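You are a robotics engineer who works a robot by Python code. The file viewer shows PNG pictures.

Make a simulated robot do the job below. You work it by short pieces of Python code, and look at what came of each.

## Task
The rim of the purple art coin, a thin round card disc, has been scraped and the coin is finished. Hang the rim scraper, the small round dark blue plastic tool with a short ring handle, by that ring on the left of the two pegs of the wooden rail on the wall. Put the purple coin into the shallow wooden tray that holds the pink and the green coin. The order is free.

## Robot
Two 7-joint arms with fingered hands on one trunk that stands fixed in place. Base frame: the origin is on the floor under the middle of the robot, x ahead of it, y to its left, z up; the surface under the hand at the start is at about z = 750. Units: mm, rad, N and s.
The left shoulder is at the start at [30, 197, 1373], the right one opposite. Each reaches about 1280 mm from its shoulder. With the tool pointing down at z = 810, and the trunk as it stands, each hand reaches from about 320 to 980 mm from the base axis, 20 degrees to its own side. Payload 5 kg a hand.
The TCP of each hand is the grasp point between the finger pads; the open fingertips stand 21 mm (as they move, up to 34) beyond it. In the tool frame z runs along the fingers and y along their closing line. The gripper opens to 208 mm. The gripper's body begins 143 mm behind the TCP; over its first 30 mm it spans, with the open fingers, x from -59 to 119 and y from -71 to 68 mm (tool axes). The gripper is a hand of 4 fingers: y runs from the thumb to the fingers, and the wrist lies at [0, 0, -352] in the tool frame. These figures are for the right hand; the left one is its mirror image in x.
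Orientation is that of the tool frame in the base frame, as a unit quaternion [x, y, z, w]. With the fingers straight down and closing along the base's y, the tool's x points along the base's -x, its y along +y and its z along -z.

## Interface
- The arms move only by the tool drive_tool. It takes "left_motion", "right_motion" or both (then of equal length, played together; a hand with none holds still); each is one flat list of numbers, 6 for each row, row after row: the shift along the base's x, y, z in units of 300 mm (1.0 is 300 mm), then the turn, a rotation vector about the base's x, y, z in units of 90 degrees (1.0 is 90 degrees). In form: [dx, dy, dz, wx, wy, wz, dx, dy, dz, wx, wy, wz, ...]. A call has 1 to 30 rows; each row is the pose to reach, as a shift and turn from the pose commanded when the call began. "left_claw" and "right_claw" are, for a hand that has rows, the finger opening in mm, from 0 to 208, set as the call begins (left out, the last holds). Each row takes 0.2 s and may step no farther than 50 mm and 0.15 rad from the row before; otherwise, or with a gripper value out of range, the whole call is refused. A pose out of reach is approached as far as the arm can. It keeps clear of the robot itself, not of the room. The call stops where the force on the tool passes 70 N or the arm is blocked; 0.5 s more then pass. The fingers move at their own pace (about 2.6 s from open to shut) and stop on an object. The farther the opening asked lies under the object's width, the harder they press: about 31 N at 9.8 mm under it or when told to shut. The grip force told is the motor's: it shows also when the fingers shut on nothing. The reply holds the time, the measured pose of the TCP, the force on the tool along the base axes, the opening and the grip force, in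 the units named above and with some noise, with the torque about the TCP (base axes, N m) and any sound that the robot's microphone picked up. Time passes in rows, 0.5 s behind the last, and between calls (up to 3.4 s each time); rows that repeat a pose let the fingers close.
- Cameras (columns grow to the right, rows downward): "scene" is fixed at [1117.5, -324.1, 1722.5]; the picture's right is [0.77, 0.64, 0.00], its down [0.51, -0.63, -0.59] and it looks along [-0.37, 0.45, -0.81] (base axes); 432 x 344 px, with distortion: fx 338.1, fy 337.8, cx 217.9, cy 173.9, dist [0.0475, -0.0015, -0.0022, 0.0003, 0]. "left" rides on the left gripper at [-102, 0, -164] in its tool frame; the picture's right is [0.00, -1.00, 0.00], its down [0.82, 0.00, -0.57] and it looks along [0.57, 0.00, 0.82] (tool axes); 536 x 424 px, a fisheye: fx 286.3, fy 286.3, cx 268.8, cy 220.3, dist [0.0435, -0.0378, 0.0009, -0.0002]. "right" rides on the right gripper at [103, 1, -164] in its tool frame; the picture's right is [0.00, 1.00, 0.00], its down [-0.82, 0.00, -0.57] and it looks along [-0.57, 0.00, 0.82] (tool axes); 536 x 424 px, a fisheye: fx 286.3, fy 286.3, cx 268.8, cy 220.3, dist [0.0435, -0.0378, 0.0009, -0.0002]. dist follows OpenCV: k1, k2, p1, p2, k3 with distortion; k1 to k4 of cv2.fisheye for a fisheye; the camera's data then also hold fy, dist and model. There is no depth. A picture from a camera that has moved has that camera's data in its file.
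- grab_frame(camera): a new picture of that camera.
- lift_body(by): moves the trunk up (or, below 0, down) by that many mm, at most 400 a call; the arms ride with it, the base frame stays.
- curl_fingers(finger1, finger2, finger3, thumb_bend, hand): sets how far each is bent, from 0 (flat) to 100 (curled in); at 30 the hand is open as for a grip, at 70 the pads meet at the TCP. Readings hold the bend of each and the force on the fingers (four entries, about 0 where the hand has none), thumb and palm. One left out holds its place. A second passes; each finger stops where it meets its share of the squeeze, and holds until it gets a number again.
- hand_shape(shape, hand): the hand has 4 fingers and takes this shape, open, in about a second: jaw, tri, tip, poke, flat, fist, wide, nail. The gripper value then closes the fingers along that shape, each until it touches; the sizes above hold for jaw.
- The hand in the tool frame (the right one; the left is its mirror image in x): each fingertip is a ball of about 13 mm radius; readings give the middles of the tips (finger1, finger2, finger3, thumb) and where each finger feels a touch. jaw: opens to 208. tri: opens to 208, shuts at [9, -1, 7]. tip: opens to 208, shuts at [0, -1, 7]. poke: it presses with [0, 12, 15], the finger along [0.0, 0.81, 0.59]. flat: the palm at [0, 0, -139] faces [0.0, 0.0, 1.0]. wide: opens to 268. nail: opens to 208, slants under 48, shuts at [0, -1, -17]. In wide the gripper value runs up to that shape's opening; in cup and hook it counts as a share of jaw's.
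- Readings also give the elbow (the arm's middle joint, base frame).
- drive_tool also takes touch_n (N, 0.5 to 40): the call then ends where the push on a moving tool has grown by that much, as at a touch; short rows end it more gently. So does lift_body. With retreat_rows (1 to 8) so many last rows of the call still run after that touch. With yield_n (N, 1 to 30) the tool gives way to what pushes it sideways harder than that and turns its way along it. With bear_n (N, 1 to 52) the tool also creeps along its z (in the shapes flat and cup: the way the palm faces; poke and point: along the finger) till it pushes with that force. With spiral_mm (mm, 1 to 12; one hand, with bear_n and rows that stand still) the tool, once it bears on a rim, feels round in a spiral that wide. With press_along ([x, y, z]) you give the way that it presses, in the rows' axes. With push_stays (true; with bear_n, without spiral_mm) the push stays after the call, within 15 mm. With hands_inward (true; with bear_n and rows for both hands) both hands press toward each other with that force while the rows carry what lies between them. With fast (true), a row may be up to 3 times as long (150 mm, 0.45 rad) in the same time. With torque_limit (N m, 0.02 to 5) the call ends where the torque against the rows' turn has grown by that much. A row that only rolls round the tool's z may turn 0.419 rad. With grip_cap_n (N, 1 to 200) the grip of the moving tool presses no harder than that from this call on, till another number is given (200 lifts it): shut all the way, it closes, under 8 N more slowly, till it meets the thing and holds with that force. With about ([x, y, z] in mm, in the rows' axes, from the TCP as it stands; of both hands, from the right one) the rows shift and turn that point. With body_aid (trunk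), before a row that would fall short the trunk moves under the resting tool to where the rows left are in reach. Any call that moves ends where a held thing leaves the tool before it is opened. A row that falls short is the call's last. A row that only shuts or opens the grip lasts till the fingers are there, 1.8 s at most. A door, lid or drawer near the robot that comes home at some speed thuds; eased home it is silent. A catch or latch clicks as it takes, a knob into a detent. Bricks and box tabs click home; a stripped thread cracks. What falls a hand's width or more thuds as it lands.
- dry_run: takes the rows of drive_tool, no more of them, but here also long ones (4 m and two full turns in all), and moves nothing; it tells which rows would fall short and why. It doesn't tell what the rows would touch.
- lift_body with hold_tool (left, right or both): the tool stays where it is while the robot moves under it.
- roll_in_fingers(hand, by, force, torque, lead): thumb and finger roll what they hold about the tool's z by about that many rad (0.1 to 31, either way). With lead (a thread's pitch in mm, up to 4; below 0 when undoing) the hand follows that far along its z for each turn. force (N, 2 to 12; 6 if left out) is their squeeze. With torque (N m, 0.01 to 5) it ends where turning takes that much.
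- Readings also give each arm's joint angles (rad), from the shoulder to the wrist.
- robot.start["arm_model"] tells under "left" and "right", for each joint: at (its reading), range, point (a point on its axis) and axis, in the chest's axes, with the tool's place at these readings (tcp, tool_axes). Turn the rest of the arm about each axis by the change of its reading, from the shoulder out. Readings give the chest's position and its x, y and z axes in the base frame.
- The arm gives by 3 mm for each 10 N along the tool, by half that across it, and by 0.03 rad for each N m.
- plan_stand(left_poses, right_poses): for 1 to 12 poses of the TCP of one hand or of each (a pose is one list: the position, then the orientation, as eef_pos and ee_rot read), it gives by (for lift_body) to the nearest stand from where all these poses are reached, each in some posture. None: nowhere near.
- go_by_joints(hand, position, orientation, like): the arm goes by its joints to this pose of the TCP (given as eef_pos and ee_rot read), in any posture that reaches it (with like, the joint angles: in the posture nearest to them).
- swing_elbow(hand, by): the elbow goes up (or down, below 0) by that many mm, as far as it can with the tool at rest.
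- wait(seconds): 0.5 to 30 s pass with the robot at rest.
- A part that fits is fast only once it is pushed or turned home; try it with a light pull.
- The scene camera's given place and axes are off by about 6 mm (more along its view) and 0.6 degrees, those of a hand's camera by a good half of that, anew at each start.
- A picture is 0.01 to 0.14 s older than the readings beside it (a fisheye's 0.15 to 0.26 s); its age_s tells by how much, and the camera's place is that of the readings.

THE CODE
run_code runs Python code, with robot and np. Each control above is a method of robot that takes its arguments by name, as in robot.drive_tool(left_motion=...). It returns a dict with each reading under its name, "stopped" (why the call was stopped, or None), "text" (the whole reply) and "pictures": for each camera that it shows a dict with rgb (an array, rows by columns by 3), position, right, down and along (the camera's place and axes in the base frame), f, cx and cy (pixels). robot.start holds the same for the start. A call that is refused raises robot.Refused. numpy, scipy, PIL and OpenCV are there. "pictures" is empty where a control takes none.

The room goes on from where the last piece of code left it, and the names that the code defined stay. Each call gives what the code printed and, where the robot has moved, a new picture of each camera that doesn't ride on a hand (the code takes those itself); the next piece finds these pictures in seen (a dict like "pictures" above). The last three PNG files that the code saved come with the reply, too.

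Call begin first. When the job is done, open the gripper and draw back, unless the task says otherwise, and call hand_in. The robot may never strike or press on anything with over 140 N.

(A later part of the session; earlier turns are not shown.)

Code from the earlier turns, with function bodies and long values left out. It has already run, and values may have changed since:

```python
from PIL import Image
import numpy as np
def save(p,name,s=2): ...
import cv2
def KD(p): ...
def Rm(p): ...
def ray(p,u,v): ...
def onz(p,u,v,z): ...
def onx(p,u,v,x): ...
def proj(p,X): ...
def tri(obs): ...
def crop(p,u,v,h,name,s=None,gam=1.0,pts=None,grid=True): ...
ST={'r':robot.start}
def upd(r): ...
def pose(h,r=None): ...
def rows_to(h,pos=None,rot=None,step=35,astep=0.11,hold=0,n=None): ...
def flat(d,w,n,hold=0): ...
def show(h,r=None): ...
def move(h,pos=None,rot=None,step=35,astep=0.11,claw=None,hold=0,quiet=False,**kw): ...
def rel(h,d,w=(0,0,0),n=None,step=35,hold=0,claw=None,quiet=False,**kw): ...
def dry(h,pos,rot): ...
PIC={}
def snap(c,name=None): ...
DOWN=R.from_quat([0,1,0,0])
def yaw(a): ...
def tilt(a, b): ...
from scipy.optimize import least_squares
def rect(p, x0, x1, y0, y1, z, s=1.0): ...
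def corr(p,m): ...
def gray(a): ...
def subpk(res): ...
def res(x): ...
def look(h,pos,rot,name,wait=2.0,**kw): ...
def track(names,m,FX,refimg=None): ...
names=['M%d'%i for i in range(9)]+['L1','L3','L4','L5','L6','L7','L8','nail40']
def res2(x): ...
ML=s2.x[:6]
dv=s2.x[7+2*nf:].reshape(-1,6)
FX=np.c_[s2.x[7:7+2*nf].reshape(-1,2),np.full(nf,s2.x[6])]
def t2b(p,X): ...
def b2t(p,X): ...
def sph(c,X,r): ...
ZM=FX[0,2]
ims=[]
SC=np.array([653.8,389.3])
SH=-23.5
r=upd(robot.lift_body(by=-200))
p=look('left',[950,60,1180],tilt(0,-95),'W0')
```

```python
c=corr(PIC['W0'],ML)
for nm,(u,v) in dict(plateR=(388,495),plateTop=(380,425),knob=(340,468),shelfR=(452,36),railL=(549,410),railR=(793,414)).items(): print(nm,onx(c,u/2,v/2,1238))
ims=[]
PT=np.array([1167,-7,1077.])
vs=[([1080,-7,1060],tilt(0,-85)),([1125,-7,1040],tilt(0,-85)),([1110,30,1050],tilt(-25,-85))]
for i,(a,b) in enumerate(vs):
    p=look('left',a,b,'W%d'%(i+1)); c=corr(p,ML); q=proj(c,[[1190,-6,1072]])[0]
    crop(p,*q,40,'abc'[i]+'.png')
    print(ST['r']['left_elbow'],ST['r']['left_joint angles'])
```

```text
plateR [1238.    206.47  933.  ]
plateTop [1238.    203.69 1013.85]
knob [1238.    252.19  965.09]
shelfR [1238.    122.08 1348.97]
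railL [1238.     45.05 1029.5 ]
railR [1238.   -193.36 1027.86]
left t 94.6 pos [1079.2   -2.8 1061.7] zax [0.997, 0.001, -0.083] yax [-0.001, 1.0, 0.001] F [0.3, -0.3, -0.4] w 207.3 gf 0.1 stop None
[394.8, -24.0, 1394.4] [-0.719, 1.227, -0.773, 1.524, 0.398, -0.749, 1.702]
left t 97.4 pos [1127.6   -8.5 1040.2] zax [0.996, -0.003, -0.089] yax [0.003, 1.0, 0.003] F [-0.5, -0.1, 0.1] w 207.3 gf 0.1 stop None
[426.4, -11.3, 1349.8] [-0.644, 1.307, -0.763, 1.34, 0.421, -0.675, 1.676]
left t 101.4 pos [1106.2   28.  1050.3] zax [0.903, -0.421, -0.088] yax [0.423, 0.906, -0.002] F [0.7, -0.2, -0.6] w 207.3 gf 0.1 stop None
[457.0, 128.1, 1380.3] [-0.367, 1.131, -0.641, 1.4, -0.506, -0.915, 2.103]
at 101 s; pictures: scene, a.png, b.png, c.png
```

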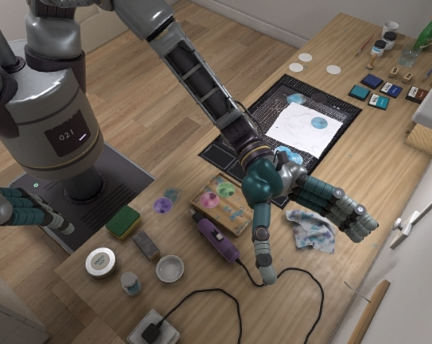

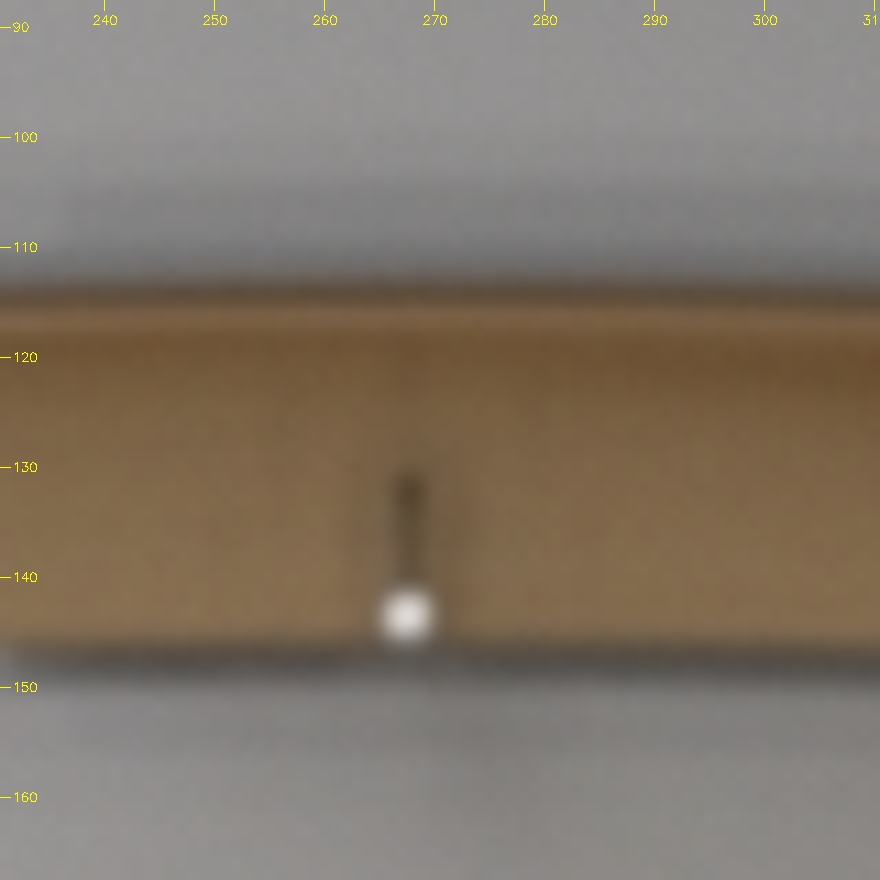

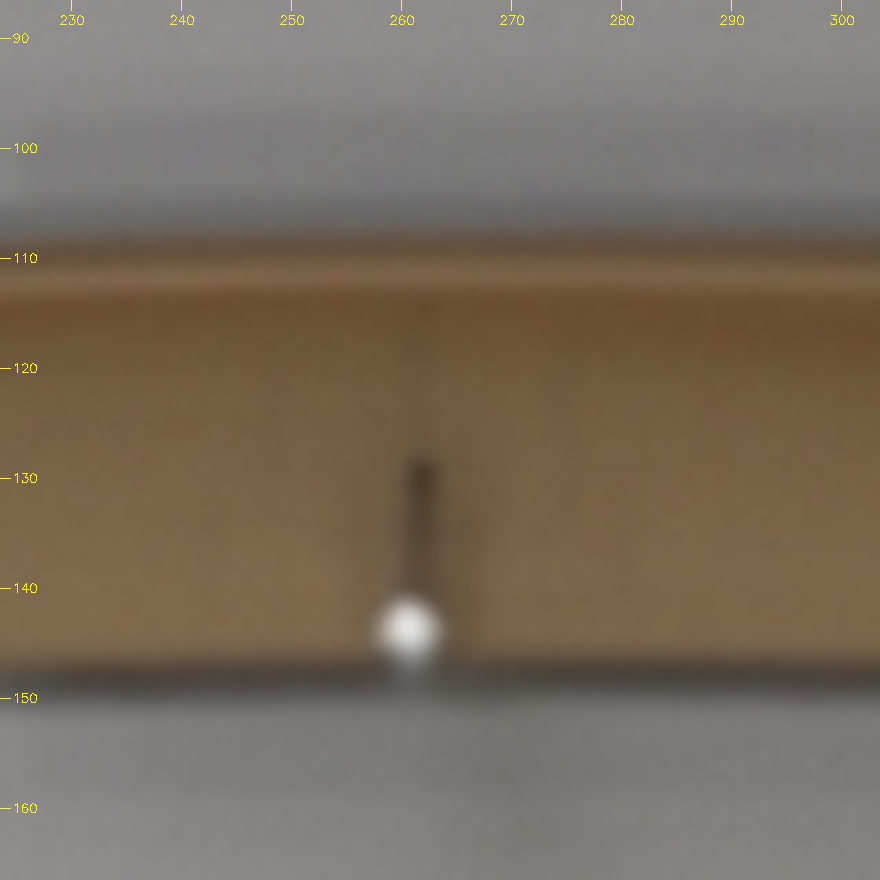

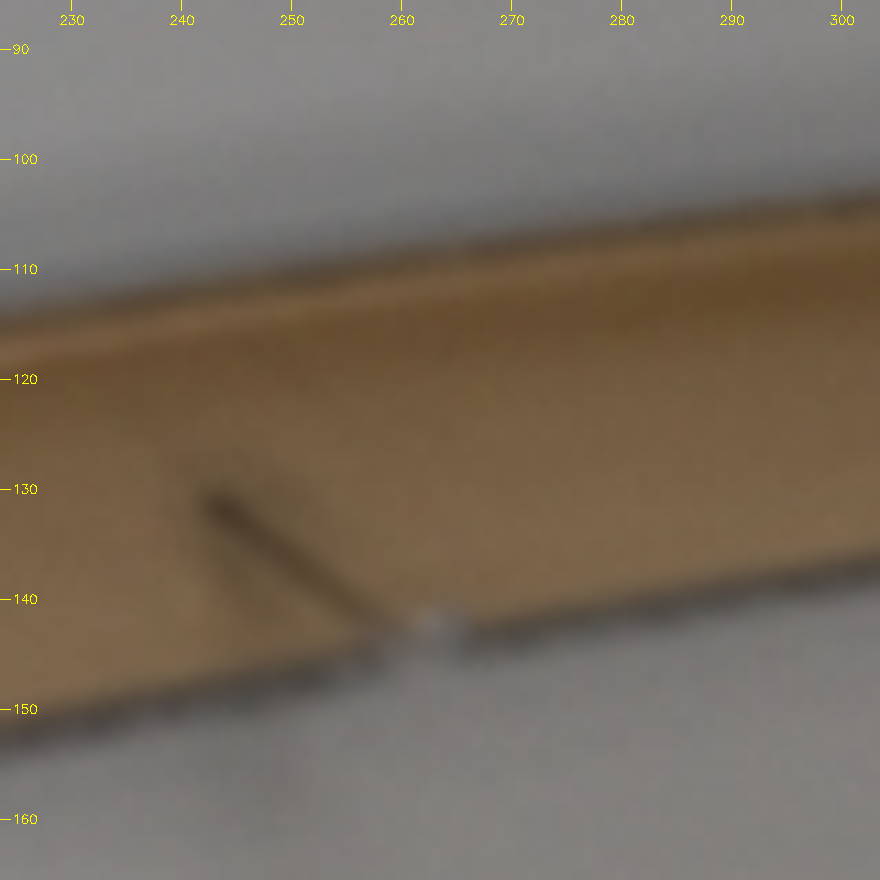

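```python
vs=[([1100,90,1000],tilt(-35,-90)),([1100,-7,960],tilt(0,-100)),([1090,-100,1030],tilt(10,-90))]
for i,(a,b) in enumerate(vs):
    p=look('left',a,b,'W%d'%(i+4)); c=corr(p,ML); q=proj(c,[[1190,-6,1072]])[0]
    crop(p,*q,40,'abc'[i]+'.png')
    print(ST['r']['left_elbow'],ST['r']['left_joint angles'])
```

```text
left t 104.5 pos [1099.8   92.1 1000.1] zax [0.818, -0.576, -0.0] yax [0.576, 0.818, 0.001] F [0.7, -0.9, -0.6] w 207.3 gf 0.1 stop None
[491.0, 194.5, 1304.7] [-0.157, 1.243, -0.646, 1.236, -0.719, -1.178, 2.22]
left t 108.2 pos [1099.5   -7.5  958.1] zax [0.985, 0.003, 0.17] yax [-0.003, 1.0, -0.0] F [-0.3, 0.7, 0.0] w 207.3 gf 0.2 stop None
[478.8, 45.6, 1254.3] [-0.391, 1.443, -0.417, 1.258, 0.344, -1.185, 1.466]
left t 111.5 pos [1091.1  -98.8 1032.1] zax [0.985, 0.172, 0.004] yax [-0.172, 0.985, -0.0] F [0.2, 0.2, -0.2] w 207.3 gf 0.1 stop None
[439.4, -2.6, 1323.1] [-0.557, 1.333, -0.304, 1.213, 0.784, -0.995, 1.049]
at 111 s; pictures: scene, a.png, b.png, c.png
```

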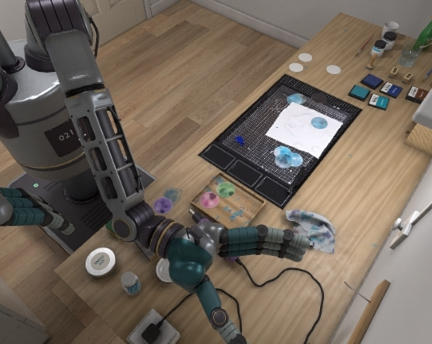

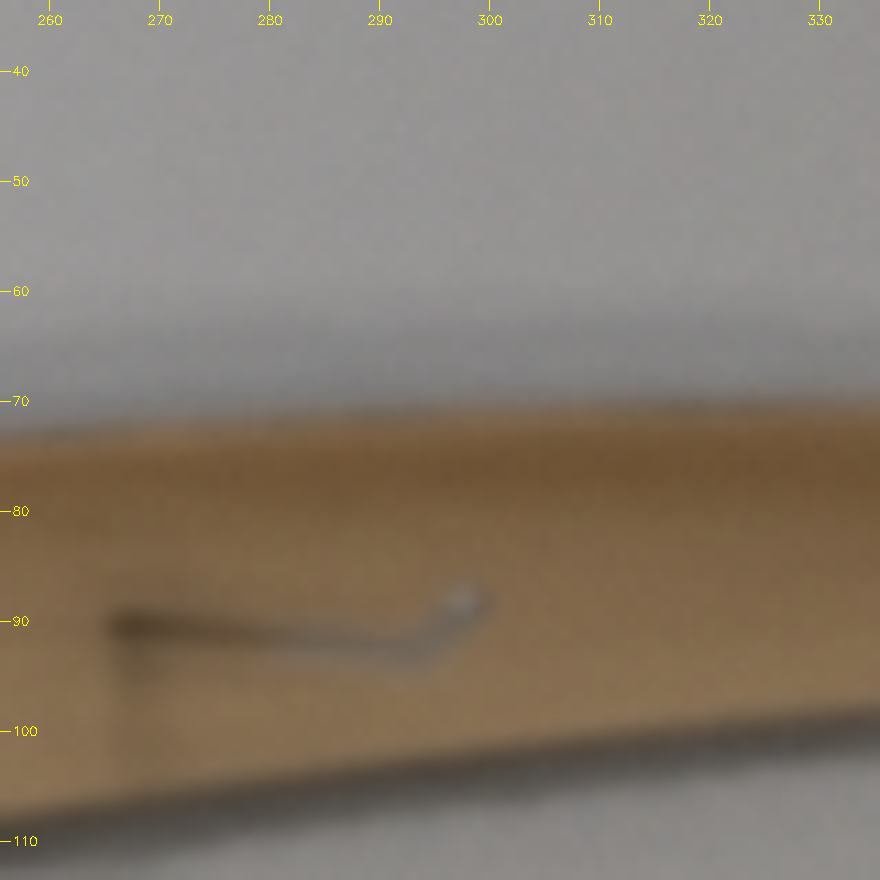

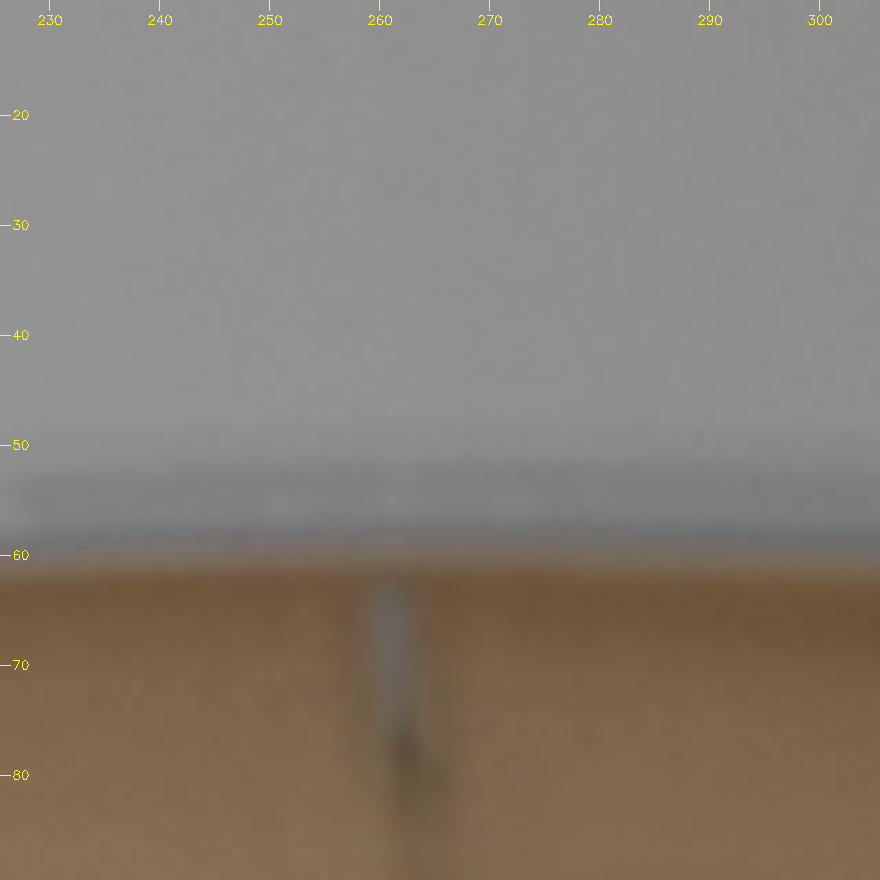

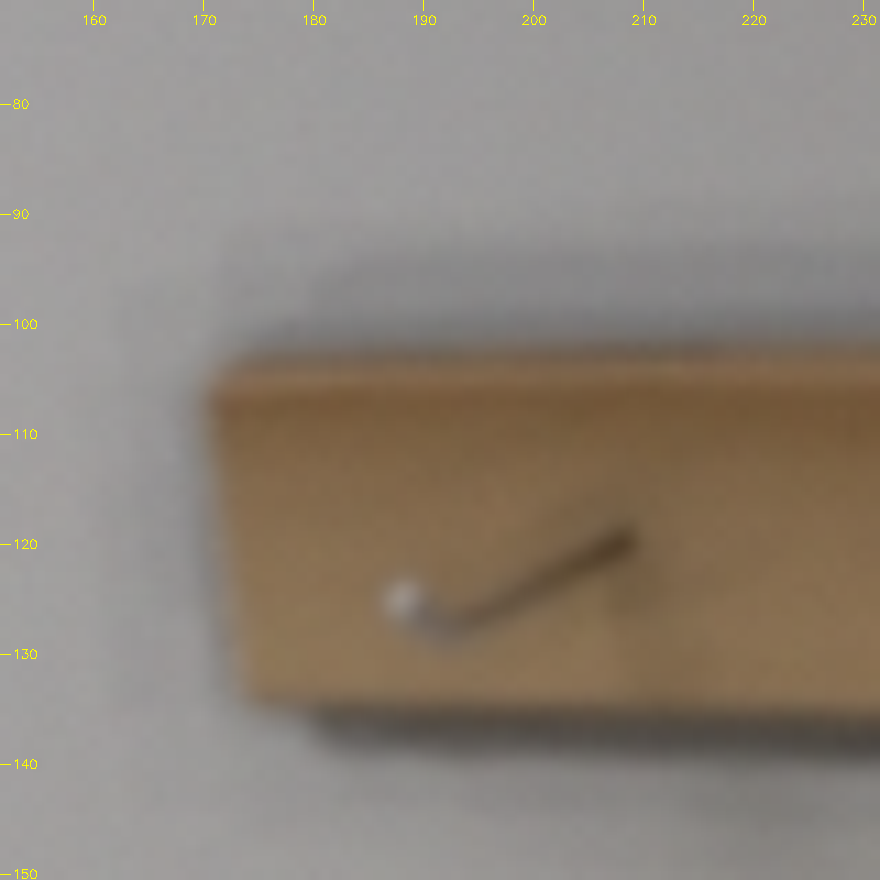

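```python
C={k:corr(PIC['W%d'%k],ML) for k in range(1,7)}
tip=tri([(C[1],267.4,143.5),(C[2],260.6,143.7),(C[3],263,142),(C[4],297.7,88.1),(C[5],261,63.5),(C[6],188,125)])
base=tri([(C[1],267.6,131.5),(C[2],261.9,129.7),(C[3],243,131.3),(C[4],266.3,90.2),(C[5],262,77.5),(C[6],208.5,119.3)])
bend=tri([(C[4],293.3,92.7),(C[6],192.5,127.8)])
print(tip,base,bend)
tip2=tri([(C[4],297.7,88.1),(C[6],188,125)]);base2=tri([(C[4],266.3,90.2),(C[6],208.5,119.3)]);print(tip2,base2)
move('left',[950,60,1100],tilt(0,-70))
```

```text
(array([1183.63,   -2.32, 1058.97]), [0.7, 1.39, 0.74, 0.88, 1.15, 0.52]) (array([1238.52,   -2.87, 1049.18]), [0.43, 1.17, 0.27, 1.09, 1.89, 1.24]) (array([1190.84,   -3.75, 1053.44]), [0.82, 0.82])
(array([1183.05,   -2.76, 1059.16]), [0.5, 0.5]) (array([1238.32,   -3.61, 1049.43]), [0.93, 0.93])
left t 114.0 pos [ 949.2   56.6 1102.6] zax [0.939, 0.008, -0.344] yax [-0.008, 1.0, 0.001] F [0.0, -0.2, -0.3] w 207.3 gf 0.1 stop None
at 114 s; pictures: scene
```

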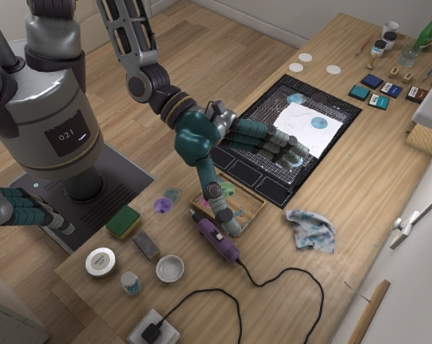

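```python
move('left',[720,330,950],yaw(SH))
upd(robot.hand_shape(shape='nail',hand='left'))
rel('left',[0,0,0],n=10,claw=42)
G=yaw(SH)
tgt=np.r_[SC,800]+G.apply([0,1.3,0])
move('left',tgt+[0,0,30],G); upd(robot.wait(seconds=1))
p=look('left',tgt,G,'G0',step=10)
print(ST['r']['left_fingertips'],ST['r']['left_elbow'],ST['r']['left_joint angles'])
c=corr(p,ML)
save(p,'a.png')
pts=proj(c,[np.r_[SC,ZM+8],[675.7,379.8,ZM+8]])
crop(p,272,195,60,'b.png',pts=pts,gam=.8)
```

```text
left t 117.6 pos [721.5 331.3 949.6] zax [-0.002, -0.002, -1.0] yax [0.396, 0.918, -0.002] F [0.6, 1.1, 0.0] w 207.3 gf 0.1 stop None
left t 124.1 pos [721.3 331.2 949.7] zax [-0.002, -0.002, -1.0] yax [0.396, 0.918, -0.002] F [0.2, 0.0, 0.8] w 41.7 gf 0.0 stop None
left t 125.9 pos [654.4 390.6 827. ] zax [0.001, -0.006, -1.0] yax [0.403, 0.915, -0.005] F [0.6, 1.1, -0.3] w 41.7 gf 0.0 stop None
left t 129.9 pos [654.9 390.6 800.9] zax [0.004, 0.001, -1.0] yax [0.401, 0.916, 0.003] F [-0.1, -0.2, 0.0] w 41.7 gf 0.1 stop None
[[-36.3, 164.3, -19.9], [-0.1, 34.4, -15.1], [36.8, 164.1, -20.2], [-0.1, -35.9, -17.3]] [387.6, 251.3, 1487.7] [-0.241, 0.789, -0.749, 1.773, 0.297, 0.63, 0.616]
at 130 s; pictures: scene, a.png, b.png
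```

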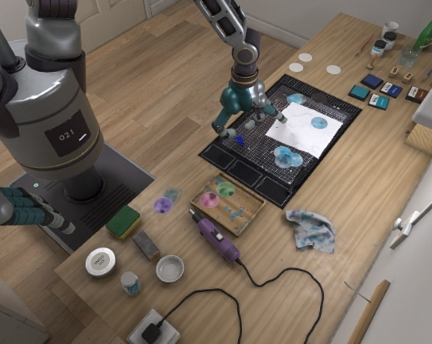

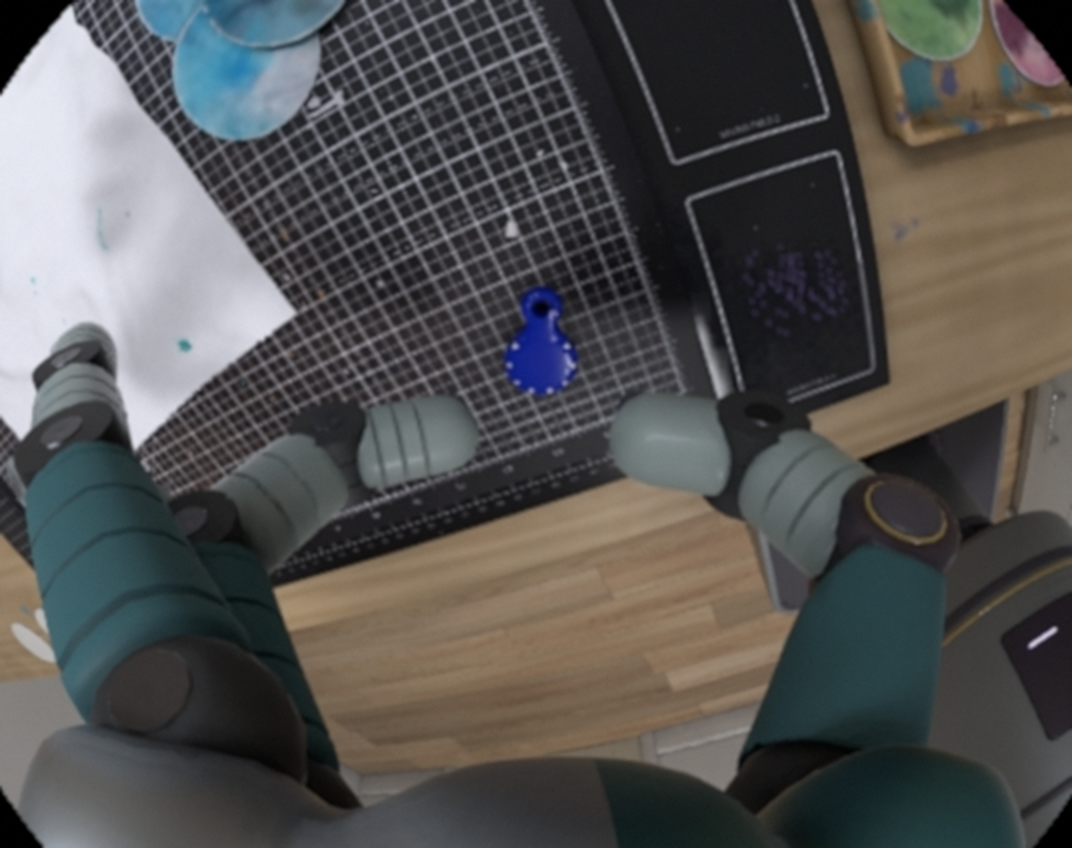

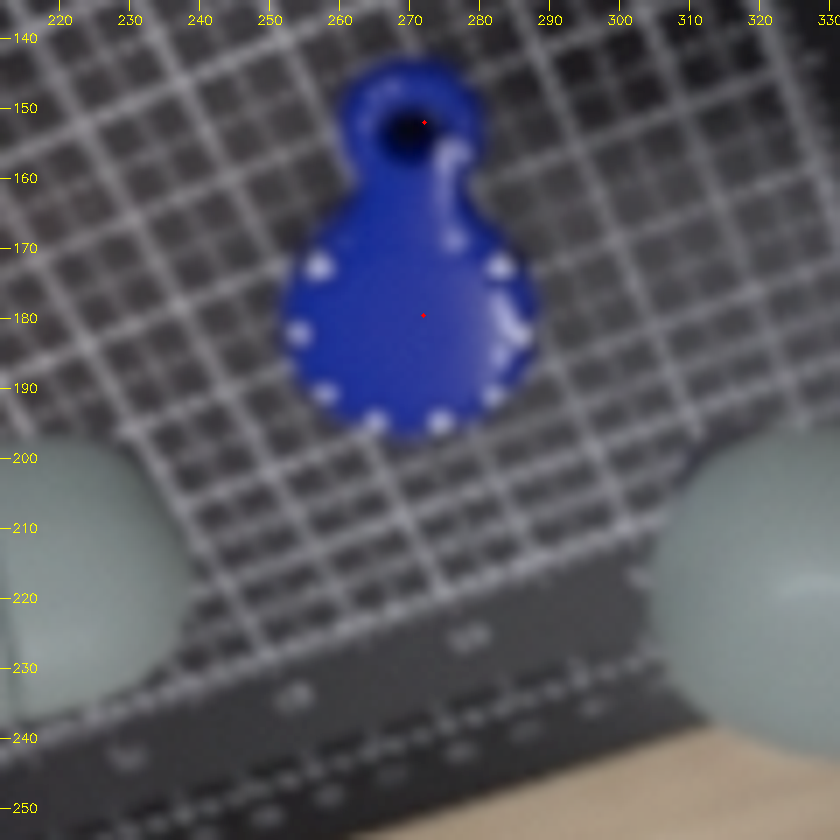

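```python
d=G.apply([0,1.0,0])+[-0.6,0,-33]
rel('left',d,n=6); upd(robot.wait(seconds=1.5)); show('left')
p=snap('left','G1'); c=corr(p,ML)
pts=np.vstack([proj(c,[np.r_[SC,ZM+8],[675.7,379.8,ZM+8]]),proj(c,t2b(p,[[0,-2.5,-16],[0,-2.5,-4],[0,-2.5,p['tcp'][2]-ZM-8]]))])
crop(p,272,195,60,'b.png',pts=pts,gam=.8)
s_=snap('scene'); crop(s_,245,130,45,'a.png',gam=.8)
```

```text
left t 131.5 pos [655.3 391.3 768.6] zax [0.002, -0.0, -1.0] yax [0.401, 0.916, 0.0] F [1.0, 0.2, 0.4] w 41.7 gf 0.1 stop None
left t 133.0 pos [655.3 391.2 768.8] zax [0.004, 0.001, -1.0] yax [0.401, 0.916, 0.003] F [-0.2, -0.3, 0.5] w 41.7 gf 0.0 stop None
at 133 s; pictures: scene, b.png, a.png
```

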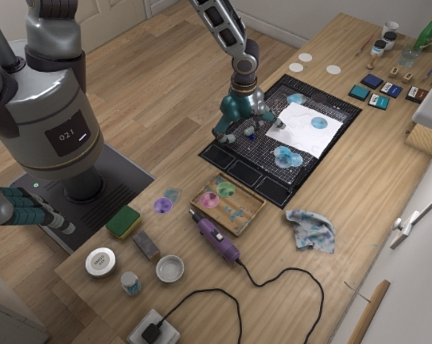

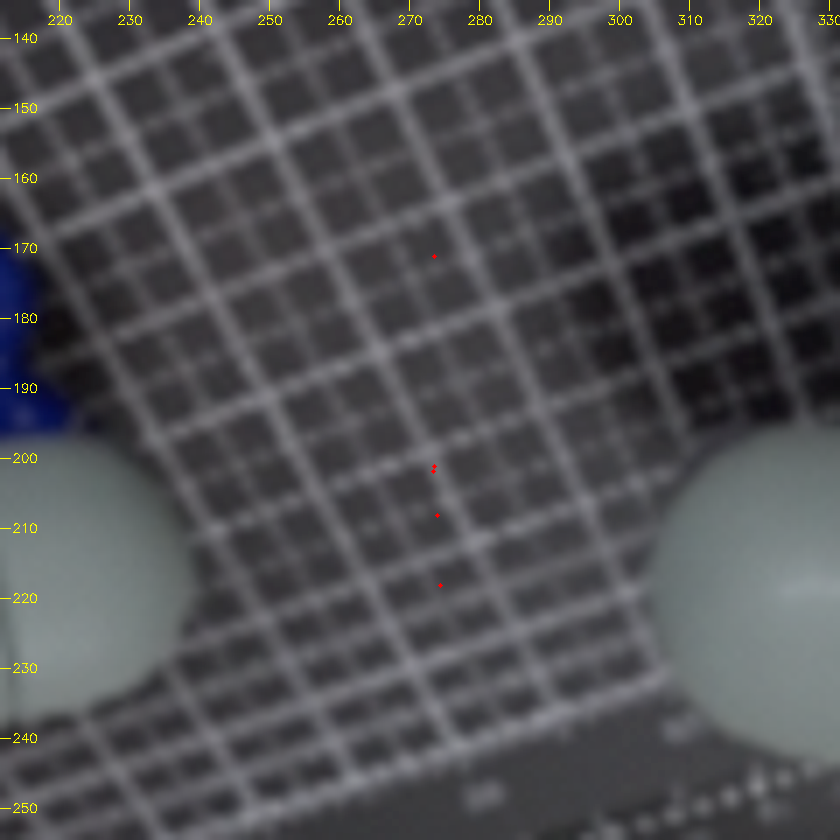

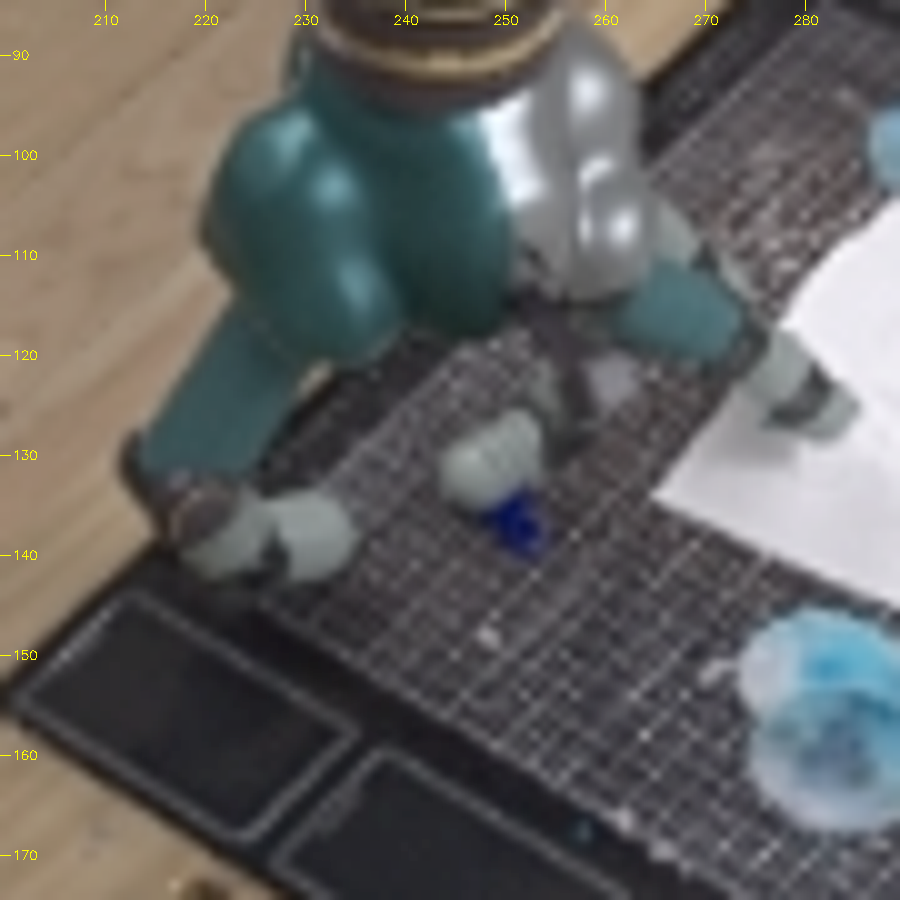

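```python
print(ST['r']['text'])
save(PIC['G1'],'a.png')
rel('left',[0,0,10],n=4); rel('left',[0,0,40],n=5); upd(robot.wait(seconds=1.5))
p=snap('left','G2'); save(p,'b.png')
```

```text
time_s: 133.0
left_eef_pos: [655.3, 391.2, 768.8]
left_ee_rot: [0.205, 0.979, 0.001, 0.002]
left_contact_force: [-0.2, -0.3, 0.5]
left_mean force: [0.2, 0.03, 0.14]
left_ft_torque: [0.02, 0.02, -0.05]
left_width: 41.7
left_finger_force: 0.0
left_shape: nail
left_bend: [0.0, 67.0, 0.0, 52.0]
left_finger forces: [0.1, 0.0, 0.0, 0.1, 0.0, 0.1]
left_fingertips: [[-36.3, 164.3, -19.9], [-0.1, 34.4, -15.1], [36.8, 164.1, -20.2], [-0.1, -35.9, -17.3]]
left_joint angles: [-0.197, 0.831, -0.712, 1.768, 0.318, 0.583, 0.599]
left_elbow: [402.7, 255.7, 1468.9]
right_eef_pos: [615.4, -382.8, 1050.9]
right_ee_rot: [0.0, 1.0, 0.0, -0.001]
right_contact_force: [0.6, -0.7, -0.1]
right_mean force: [-0.05, -0.02, -0.08]
right_ft_torque: [0.01, -0.03, -0.03]
right_width: 207.9
right_finger_force: 0.0
right_shape: jaw
right_bend: [30.0, 30.0, 30.0, 30.0]
right_finger forces: [0.0, 0.0, 0.1, 0.1, 0.0, 0.1]
right_fingertips: [[37.7, 116.6, 8.9], [0.6, 116.4, 9.0], [-36.9, 116.1, 9.2], [0.0, -119.3, 5.9]]
right_joint angles: [-0.195, 0.309, -0.436, 1.761, -0.248, 1.035, -1.669]
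right_elbow: [214.2, -333.0, 1597.9]
trunk travel left (down, up): [-25.0, 465.0]
chest position: [5.1, 0.2, 1170.6]
chest axes: [[1.0, 0.0, -0.0039], [0.0, 1.0, 0.0001], [0.0039, -0.0001, 1.0]]
left t 134.1 pos [653.2 389.8 777.7] zax [0.004, 0.001, -1.0] yax [0.399, 0.917, 0.003] F [-0.1, -0.3, 0.5] w 41.7 gf 0.1 stop None
left t 135.5 pos [652.5 391.3 817.2] zax [0.005, -0.003, -1.0] yax [0.403, 0.915, -0.001] F [-0.1, 0.5, 0.4] w 41.7 gf 0.1 stop None
at 137 s; pictures: scene, a.png, b.png
```

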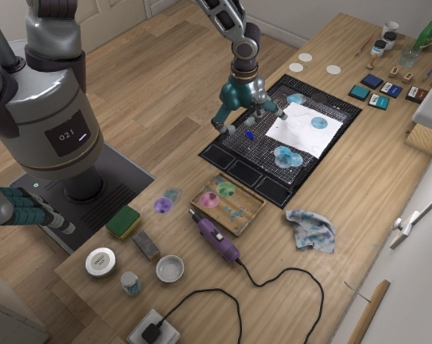

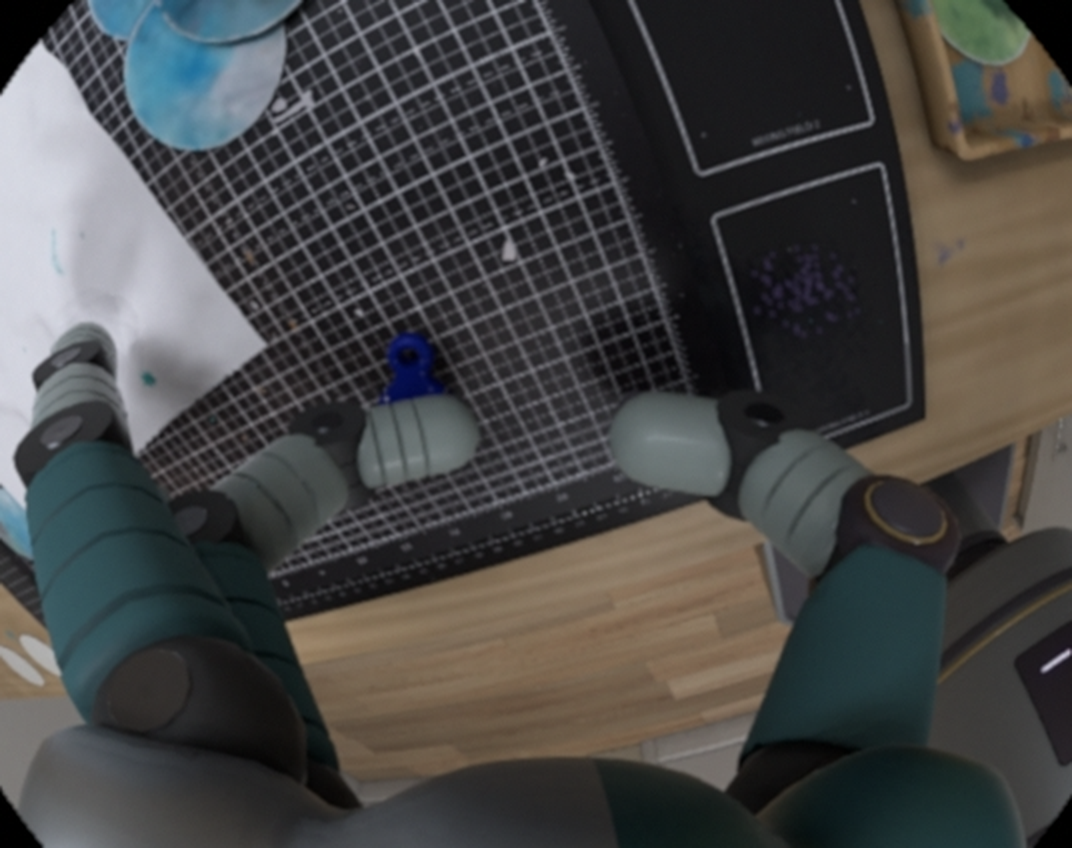

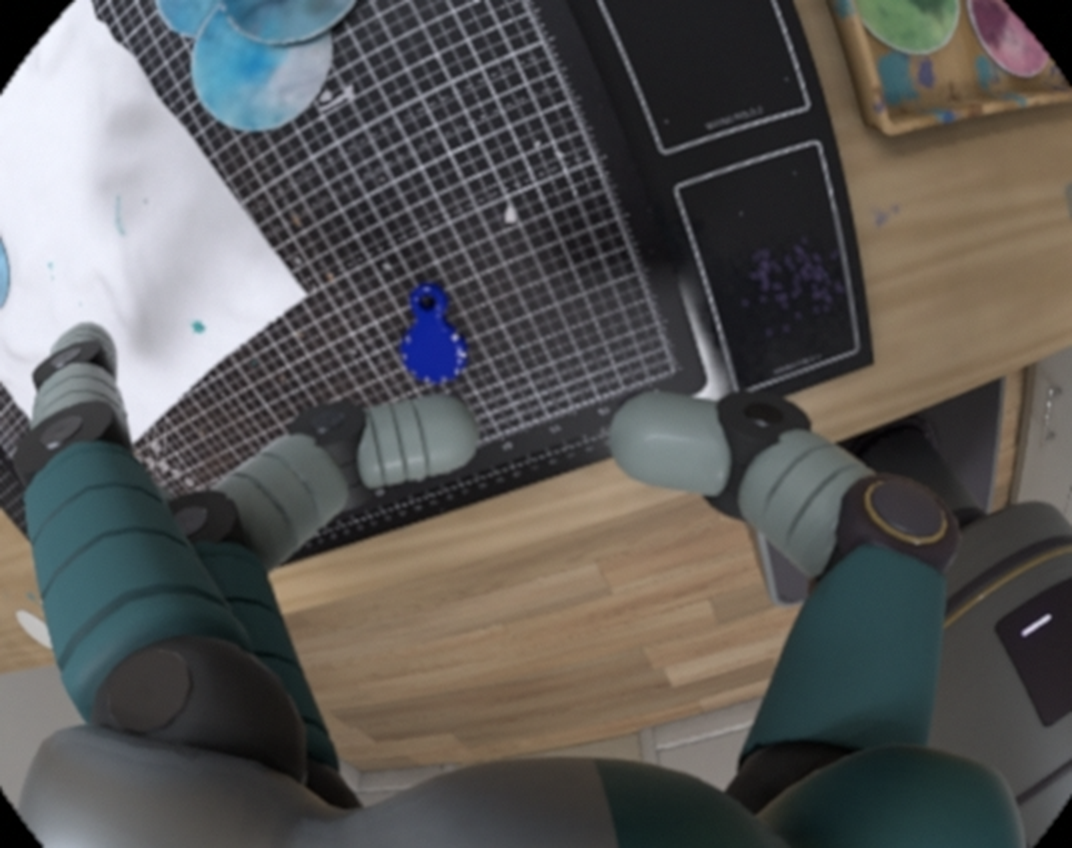

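```python
def scr(p,z,guess,m=None):
    c=corr(p,ML if m is None else m)
    x0,y0=guess[0]-40,guess[1]-40; s_=4.
    a,_=rect(c,x0,x0+80,y0,y0+80,z,s_); a=a.astype(float)
    k=(a[...,2]-(a[...,0]+a[...,1])/2); mk=(k>0.42*np.percentile(k,98)).astype(np.uint8)
    cs,_=cv2.findContours(mk,cv2.RETR_EXTERNAL,cv2.CHAIN_APPROX_NONE); ct=max(cs,key=cv2.contourArea)[:,0]
    xy=np.c_[x0+80-ct[:,1]/s_,y0+80-ct[:,0]/s_]
    m_=xy.mean(0); ax=np.linalg.svd(xy-m_)[2][0]; ax*=np.sign(ax[0]); t=(xy-m_)@ax
    def circ(q,c0,r0):
        f=least_squares(lambda x:np.hypot(*(q-x[:2]).T)-x[2],np.r_[c0,r0],loss='soft_l1',f_scale=.4); return f.x
    A=circ(xy[t<t.min()+23],m_-5*ax,15); Bq=circ(xy[t>t.max()-11],m_+18*ax,8)
    d=Bq[:2]-A[:2]
    return A,Bq,np.degrees(np.arctan2(d[1],d[0])),np.linalg.norm(d)
print(scr(PIC['G0'],ZM+5,SC+[8,0]))
g=onz(corr(PIC['G2'],ML),216,172,ZM+5); A,Bq,hd,dd=scr(PIC['G2'],ZM+5,g); print(A,Bq,hd,dd)
SC=A[:2]; SH=hd; G=yaw(SH)
p=look('left',np.r_[SC,800]+G.apply([0,1.0,0]),G,'G3',step=10)
A,Bq,hd,dd=scr(p,ZM+5,SC+[8,0]); print(A,Bq,hd,dd,b2t(p,np.r_[A[:2],ZM+5]))
crop(p,272,195,60,'b.png',gam=.8)
```

```text
(array([651.99, 392.03,  14.69]), array([674.58, 381.9 ,   7.94]), np.float64(-24.15593552883698), np.float64(24.764134320045073))
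[667.34 435.35  14.6 ] [689.65 425.48   7.94] -23.86989698328466 24.394860659104342
left t 140.7 pos [668.8 435.1 800. ] zax [0.004, -0.001, -1.0] yax [0.401, 0.916, 0.001] F [-0.3, -0.2, 0.2] w 41.7 gf 0.1 stop None
[666.22 434.96  14.62] [689.02 425.27   7.78] -23.027917065926598 24.777694676006554 [ 2.46 -1.19 39.35]
at 141 s; pictures: scene, b.png
```

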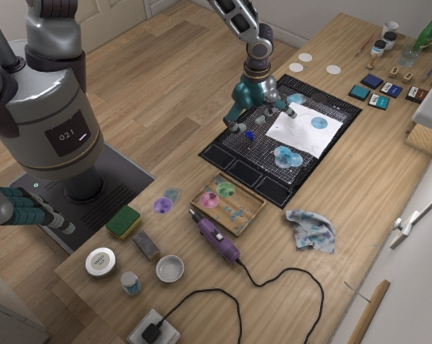

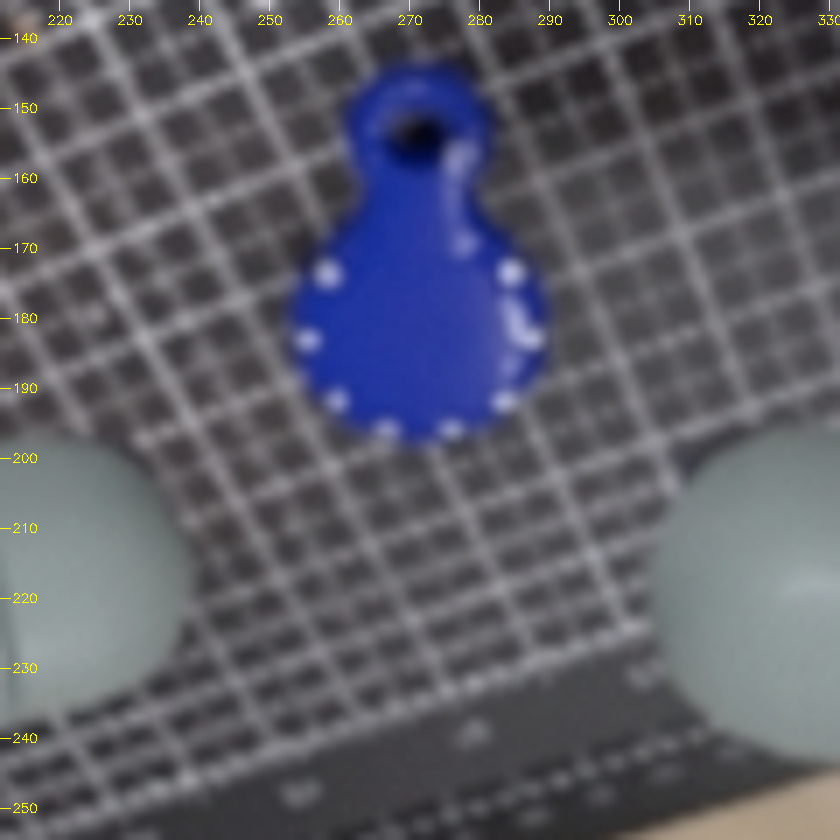

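```python
ims=[]
for k,d in enumerate([G.apply([1.5,-0.3,0])+[0,0,-9],[0,0,-9],[0,0,-8],[0,0,-6]]):
    r=rel('left',d,n=5,touch_n=2.5,quiet=True); st=r['stopped']; upd(robot.wait(seconds=1.0)); show('left'); 
    p=snap('left','G4'); A,Bq,hd,dd=scr(p,ZM+5,SC+[8,0]); t=b2t(p,np.r_[A[:2],ZM+5]); print(st,A,hd,t,ST['r']['left_mean force'])
    ims.append(crop(p,272,195,60,None,s=5,gam=.8))
    if st or abs(t[1]+.8)>2.5: break
Image.fromarray(np.hstack(ims)).save('a.png')
```

```text
left t 143.1 pos [665.8 438.1 791. ] zax [0.004, -0.001, -1.0] yax [0.401, 0.916, 0.001] F [0.2, -0.1, -0.7] w 41.7 gf 0.2 stop None
None [665.65 434.4   14.69] -23.330510366855723 [-1.23 -3.47 30.36] [-0.1, 0.17, 0.03]
at 143 s; pictures: scene, a.png
```

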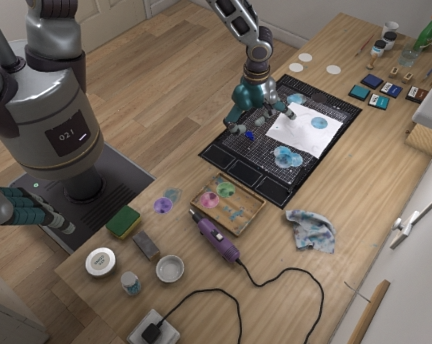

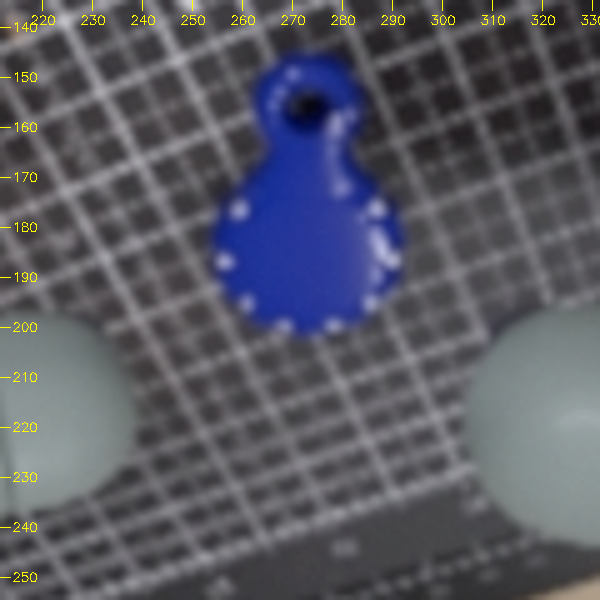

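```python
ims=[]
for k,dz in enumerate([-8,-8,-6,-4]):
    e=G.apply([t[0]-0.3,t[1]+.8,0])*.7
    r=rel('left',e+[0,0,dz],n=5,touch_n=2.5,quiet=True); st=r['stopped']; upd(robot.wait(seconds=1.0)); show('left'); 
    p=snap('left','G4'); A,Bq,hd,dd=scr(p,ZM+5,SC+[8,0]); t=b2t(p,np.r_[A[:2],ZM+5]); print(st,e,A,hd,t,ST['r']['left_mean force'])
    ims.append(crop(p,272,195,60,None,s=4,gam=.8))
    if st or abs(t[1]+.8)>3.5: break
Image.fromarray(np.hstack(ims)).save('a.png')
```

```text
left t 145.6 pos [668.8 436.8 782.4] zax [0.004, -0.001, -1.0] yax [0.401, 0.916, 0.001] F [0.0, 0.4, 0.2] w 41.7 gf 0.1 stop None
None [ 0.22 -2.14  0.  ] [665.87 435.19  14.53] -23.233222871332227 [ 2.13 -2.67 21.75] [-0.09, -0.22, 0.1]
left t 148.0 pos [666.4 434.1 775.9] zax [0.004, -0.001, -1.0] yax [0.401, 0.916, 0.001] F [-0.5, 0.3, 0.0] w 41.7 gf 0.0 stop None
None [-1.7  -0.68  0.  ] [666.03 434.67  14.64] -23.27509312837734 [ 0.63  0.36 15.25] [-0.17, -0.26, 0.14]
left t 150.5 pos [666.2 437.  769. ] zax [0.004, -0.001, -1.0] yax [0.401, 0.916, 0.001] F [-0.1, 0.1, -0.6] w 41.7 gf 0.1 stop None
None [0.12 0.84 0.  ] [665.81 435.86  14.6 ] -23.344924743428752 [-0.07 -1.21  8.36] [-0.25, -0.07, -0.04]
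left t 152.9 pos [667.5 436.3 764.6] zax [0.004, -0.001, -1.0] yax [0.401, 0.916, 0.001] F [0.0, -0.6, 0.5] w 41.7 gf 0.0 stop None
None [ 0.12 -0.36  0.  ] [665.66 434.44  14.61] -23.17734841873507 [ 0.95 -2.45  3.95] [0.17, 0.08, -0.09]
at 153 s; pictures: scene, a.png
```

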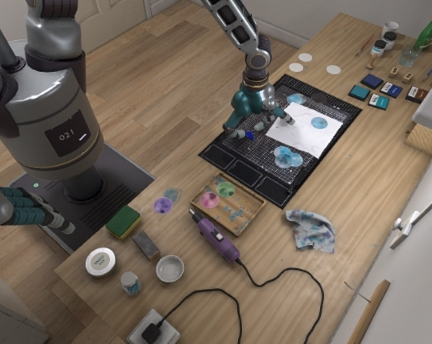

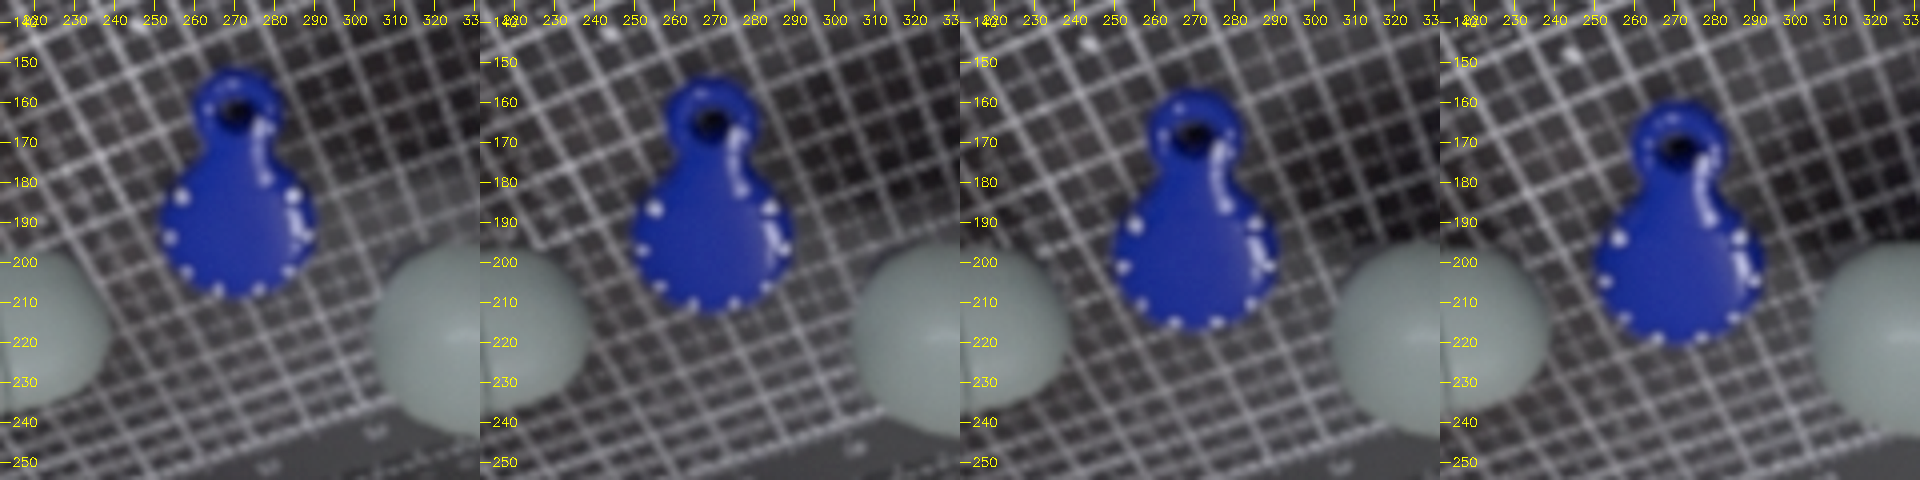

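```python
r=rel('left',[0,0,-14],n=14,touch_n=3); print(r['left_finger forces'],r['left_fingertips'])
r=upd(robot.wait(seconds=1.0)); show('left'); print(r['left_mean force'],r['left_finger forces'],r['left_ft_torque'])
print(r['text'][:1000])
p=snap('left','G5'); A,Bq,hd,dd=scr(p,ZM+5,SC+[8,0]); t=b2t(p,np.r_[A[:2],ZM+5]); print(A,hd,t)
crop(p,272,195,60,'b.png',gam=.8)
```

```text
left t 156.0 pos [666.1 435.1 755.9] zax [0.004, -0.001, -1.0] yax [0.401, 0.916, 0.001] F [0.4, -0.4, 1.3] w 42.0 gf 0.0 stop stopped in row 13 (left hand): the force on the tool changed by as much as was asked; the commanded pose now lies on the row's line, as far along as the tool got
[0.1, 1.4, 0.1, 0.0, 0.0, 0.0] [[-36.3, 164.3, -19.9], [-0.1, 34.3, -16.0], [36.8, 164.1, -20.2], [-0.1, -35.9, -17.3]]
left t 157.0 pos [666.5 435.1 755.8] zax [0.004, -0.001, -1.0] yax [0.401, 0.916, 0.001] F [-0.6, 0.3, 1.4] w 42.0 gf 0.1 stop None
[-0.35, 0.3, 1.45] [0.1, 1.2, 0.0, 0.1, 0.1, 0.1] [0.02, 0.0, 0.01]
time_s: 157.0
left_eef_pos: [666.5, 435.1, 755.8]
left_ee_rot: [0.205, 0.979, 0.0, 0.002]
left_contact_force: [-0.6, 0.3, 1.4]
left_mean force: [-0.35, 0.3, 1.45]
left_ft_torque: [0.02, 0.0, 0.01]
left_width: 42.0
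left_finger_force: 0.1
left_shape: nail
left_bend: [0.0, 67.0, 0.0, 52.0]
left_finger forces: [0.1, 1.2, 0.0, 0.1, 0.1, 0.1]
left_fingertips: [[-36.3, 164.3, -19.9], [-0.1, 34.3, -16.0], [36.8, 164.1, -20.2], [-0.1, -35.9, -17.3]]
left_touch: [-, [3.4, 25.7, -3.1], -, -]
left_joint angles: [-0.117, 0.867, -0.71, 1.684, 0.342, 0.614, 0.532]
left_elbow: [419.1, 277.2, 1445.9]
right_eef_pos: [615.4, -382.7, 1050.9]
right_ee_rot: [0.0, 1.0, 0.0, -0.001]
right_contact_force: [0.3, -0.4, -0.3]
right_mean force: [-0.25, 0.17, -0.06]
right_ft_torque: [0.01, -0.02, 0.03]
right_width: 207.9
right_finger_force: 0.1
right_shape: jaw
right_bend: [30.0, 30.0, 30.0, 30.0]
right_finger forces: [0.0, 0.1, 0.0, 0.0, 0.1, 0.0]
right_fingertips: [[37.7, 116.6, 8.9], [0.6, 116.4, 9.0], [-36.9, 11
[665.9  434.97  14.48] -23.000931667937397 [ 0.48 -0.36 -4.85]
at 157 s; pictures: scene, b.png
```

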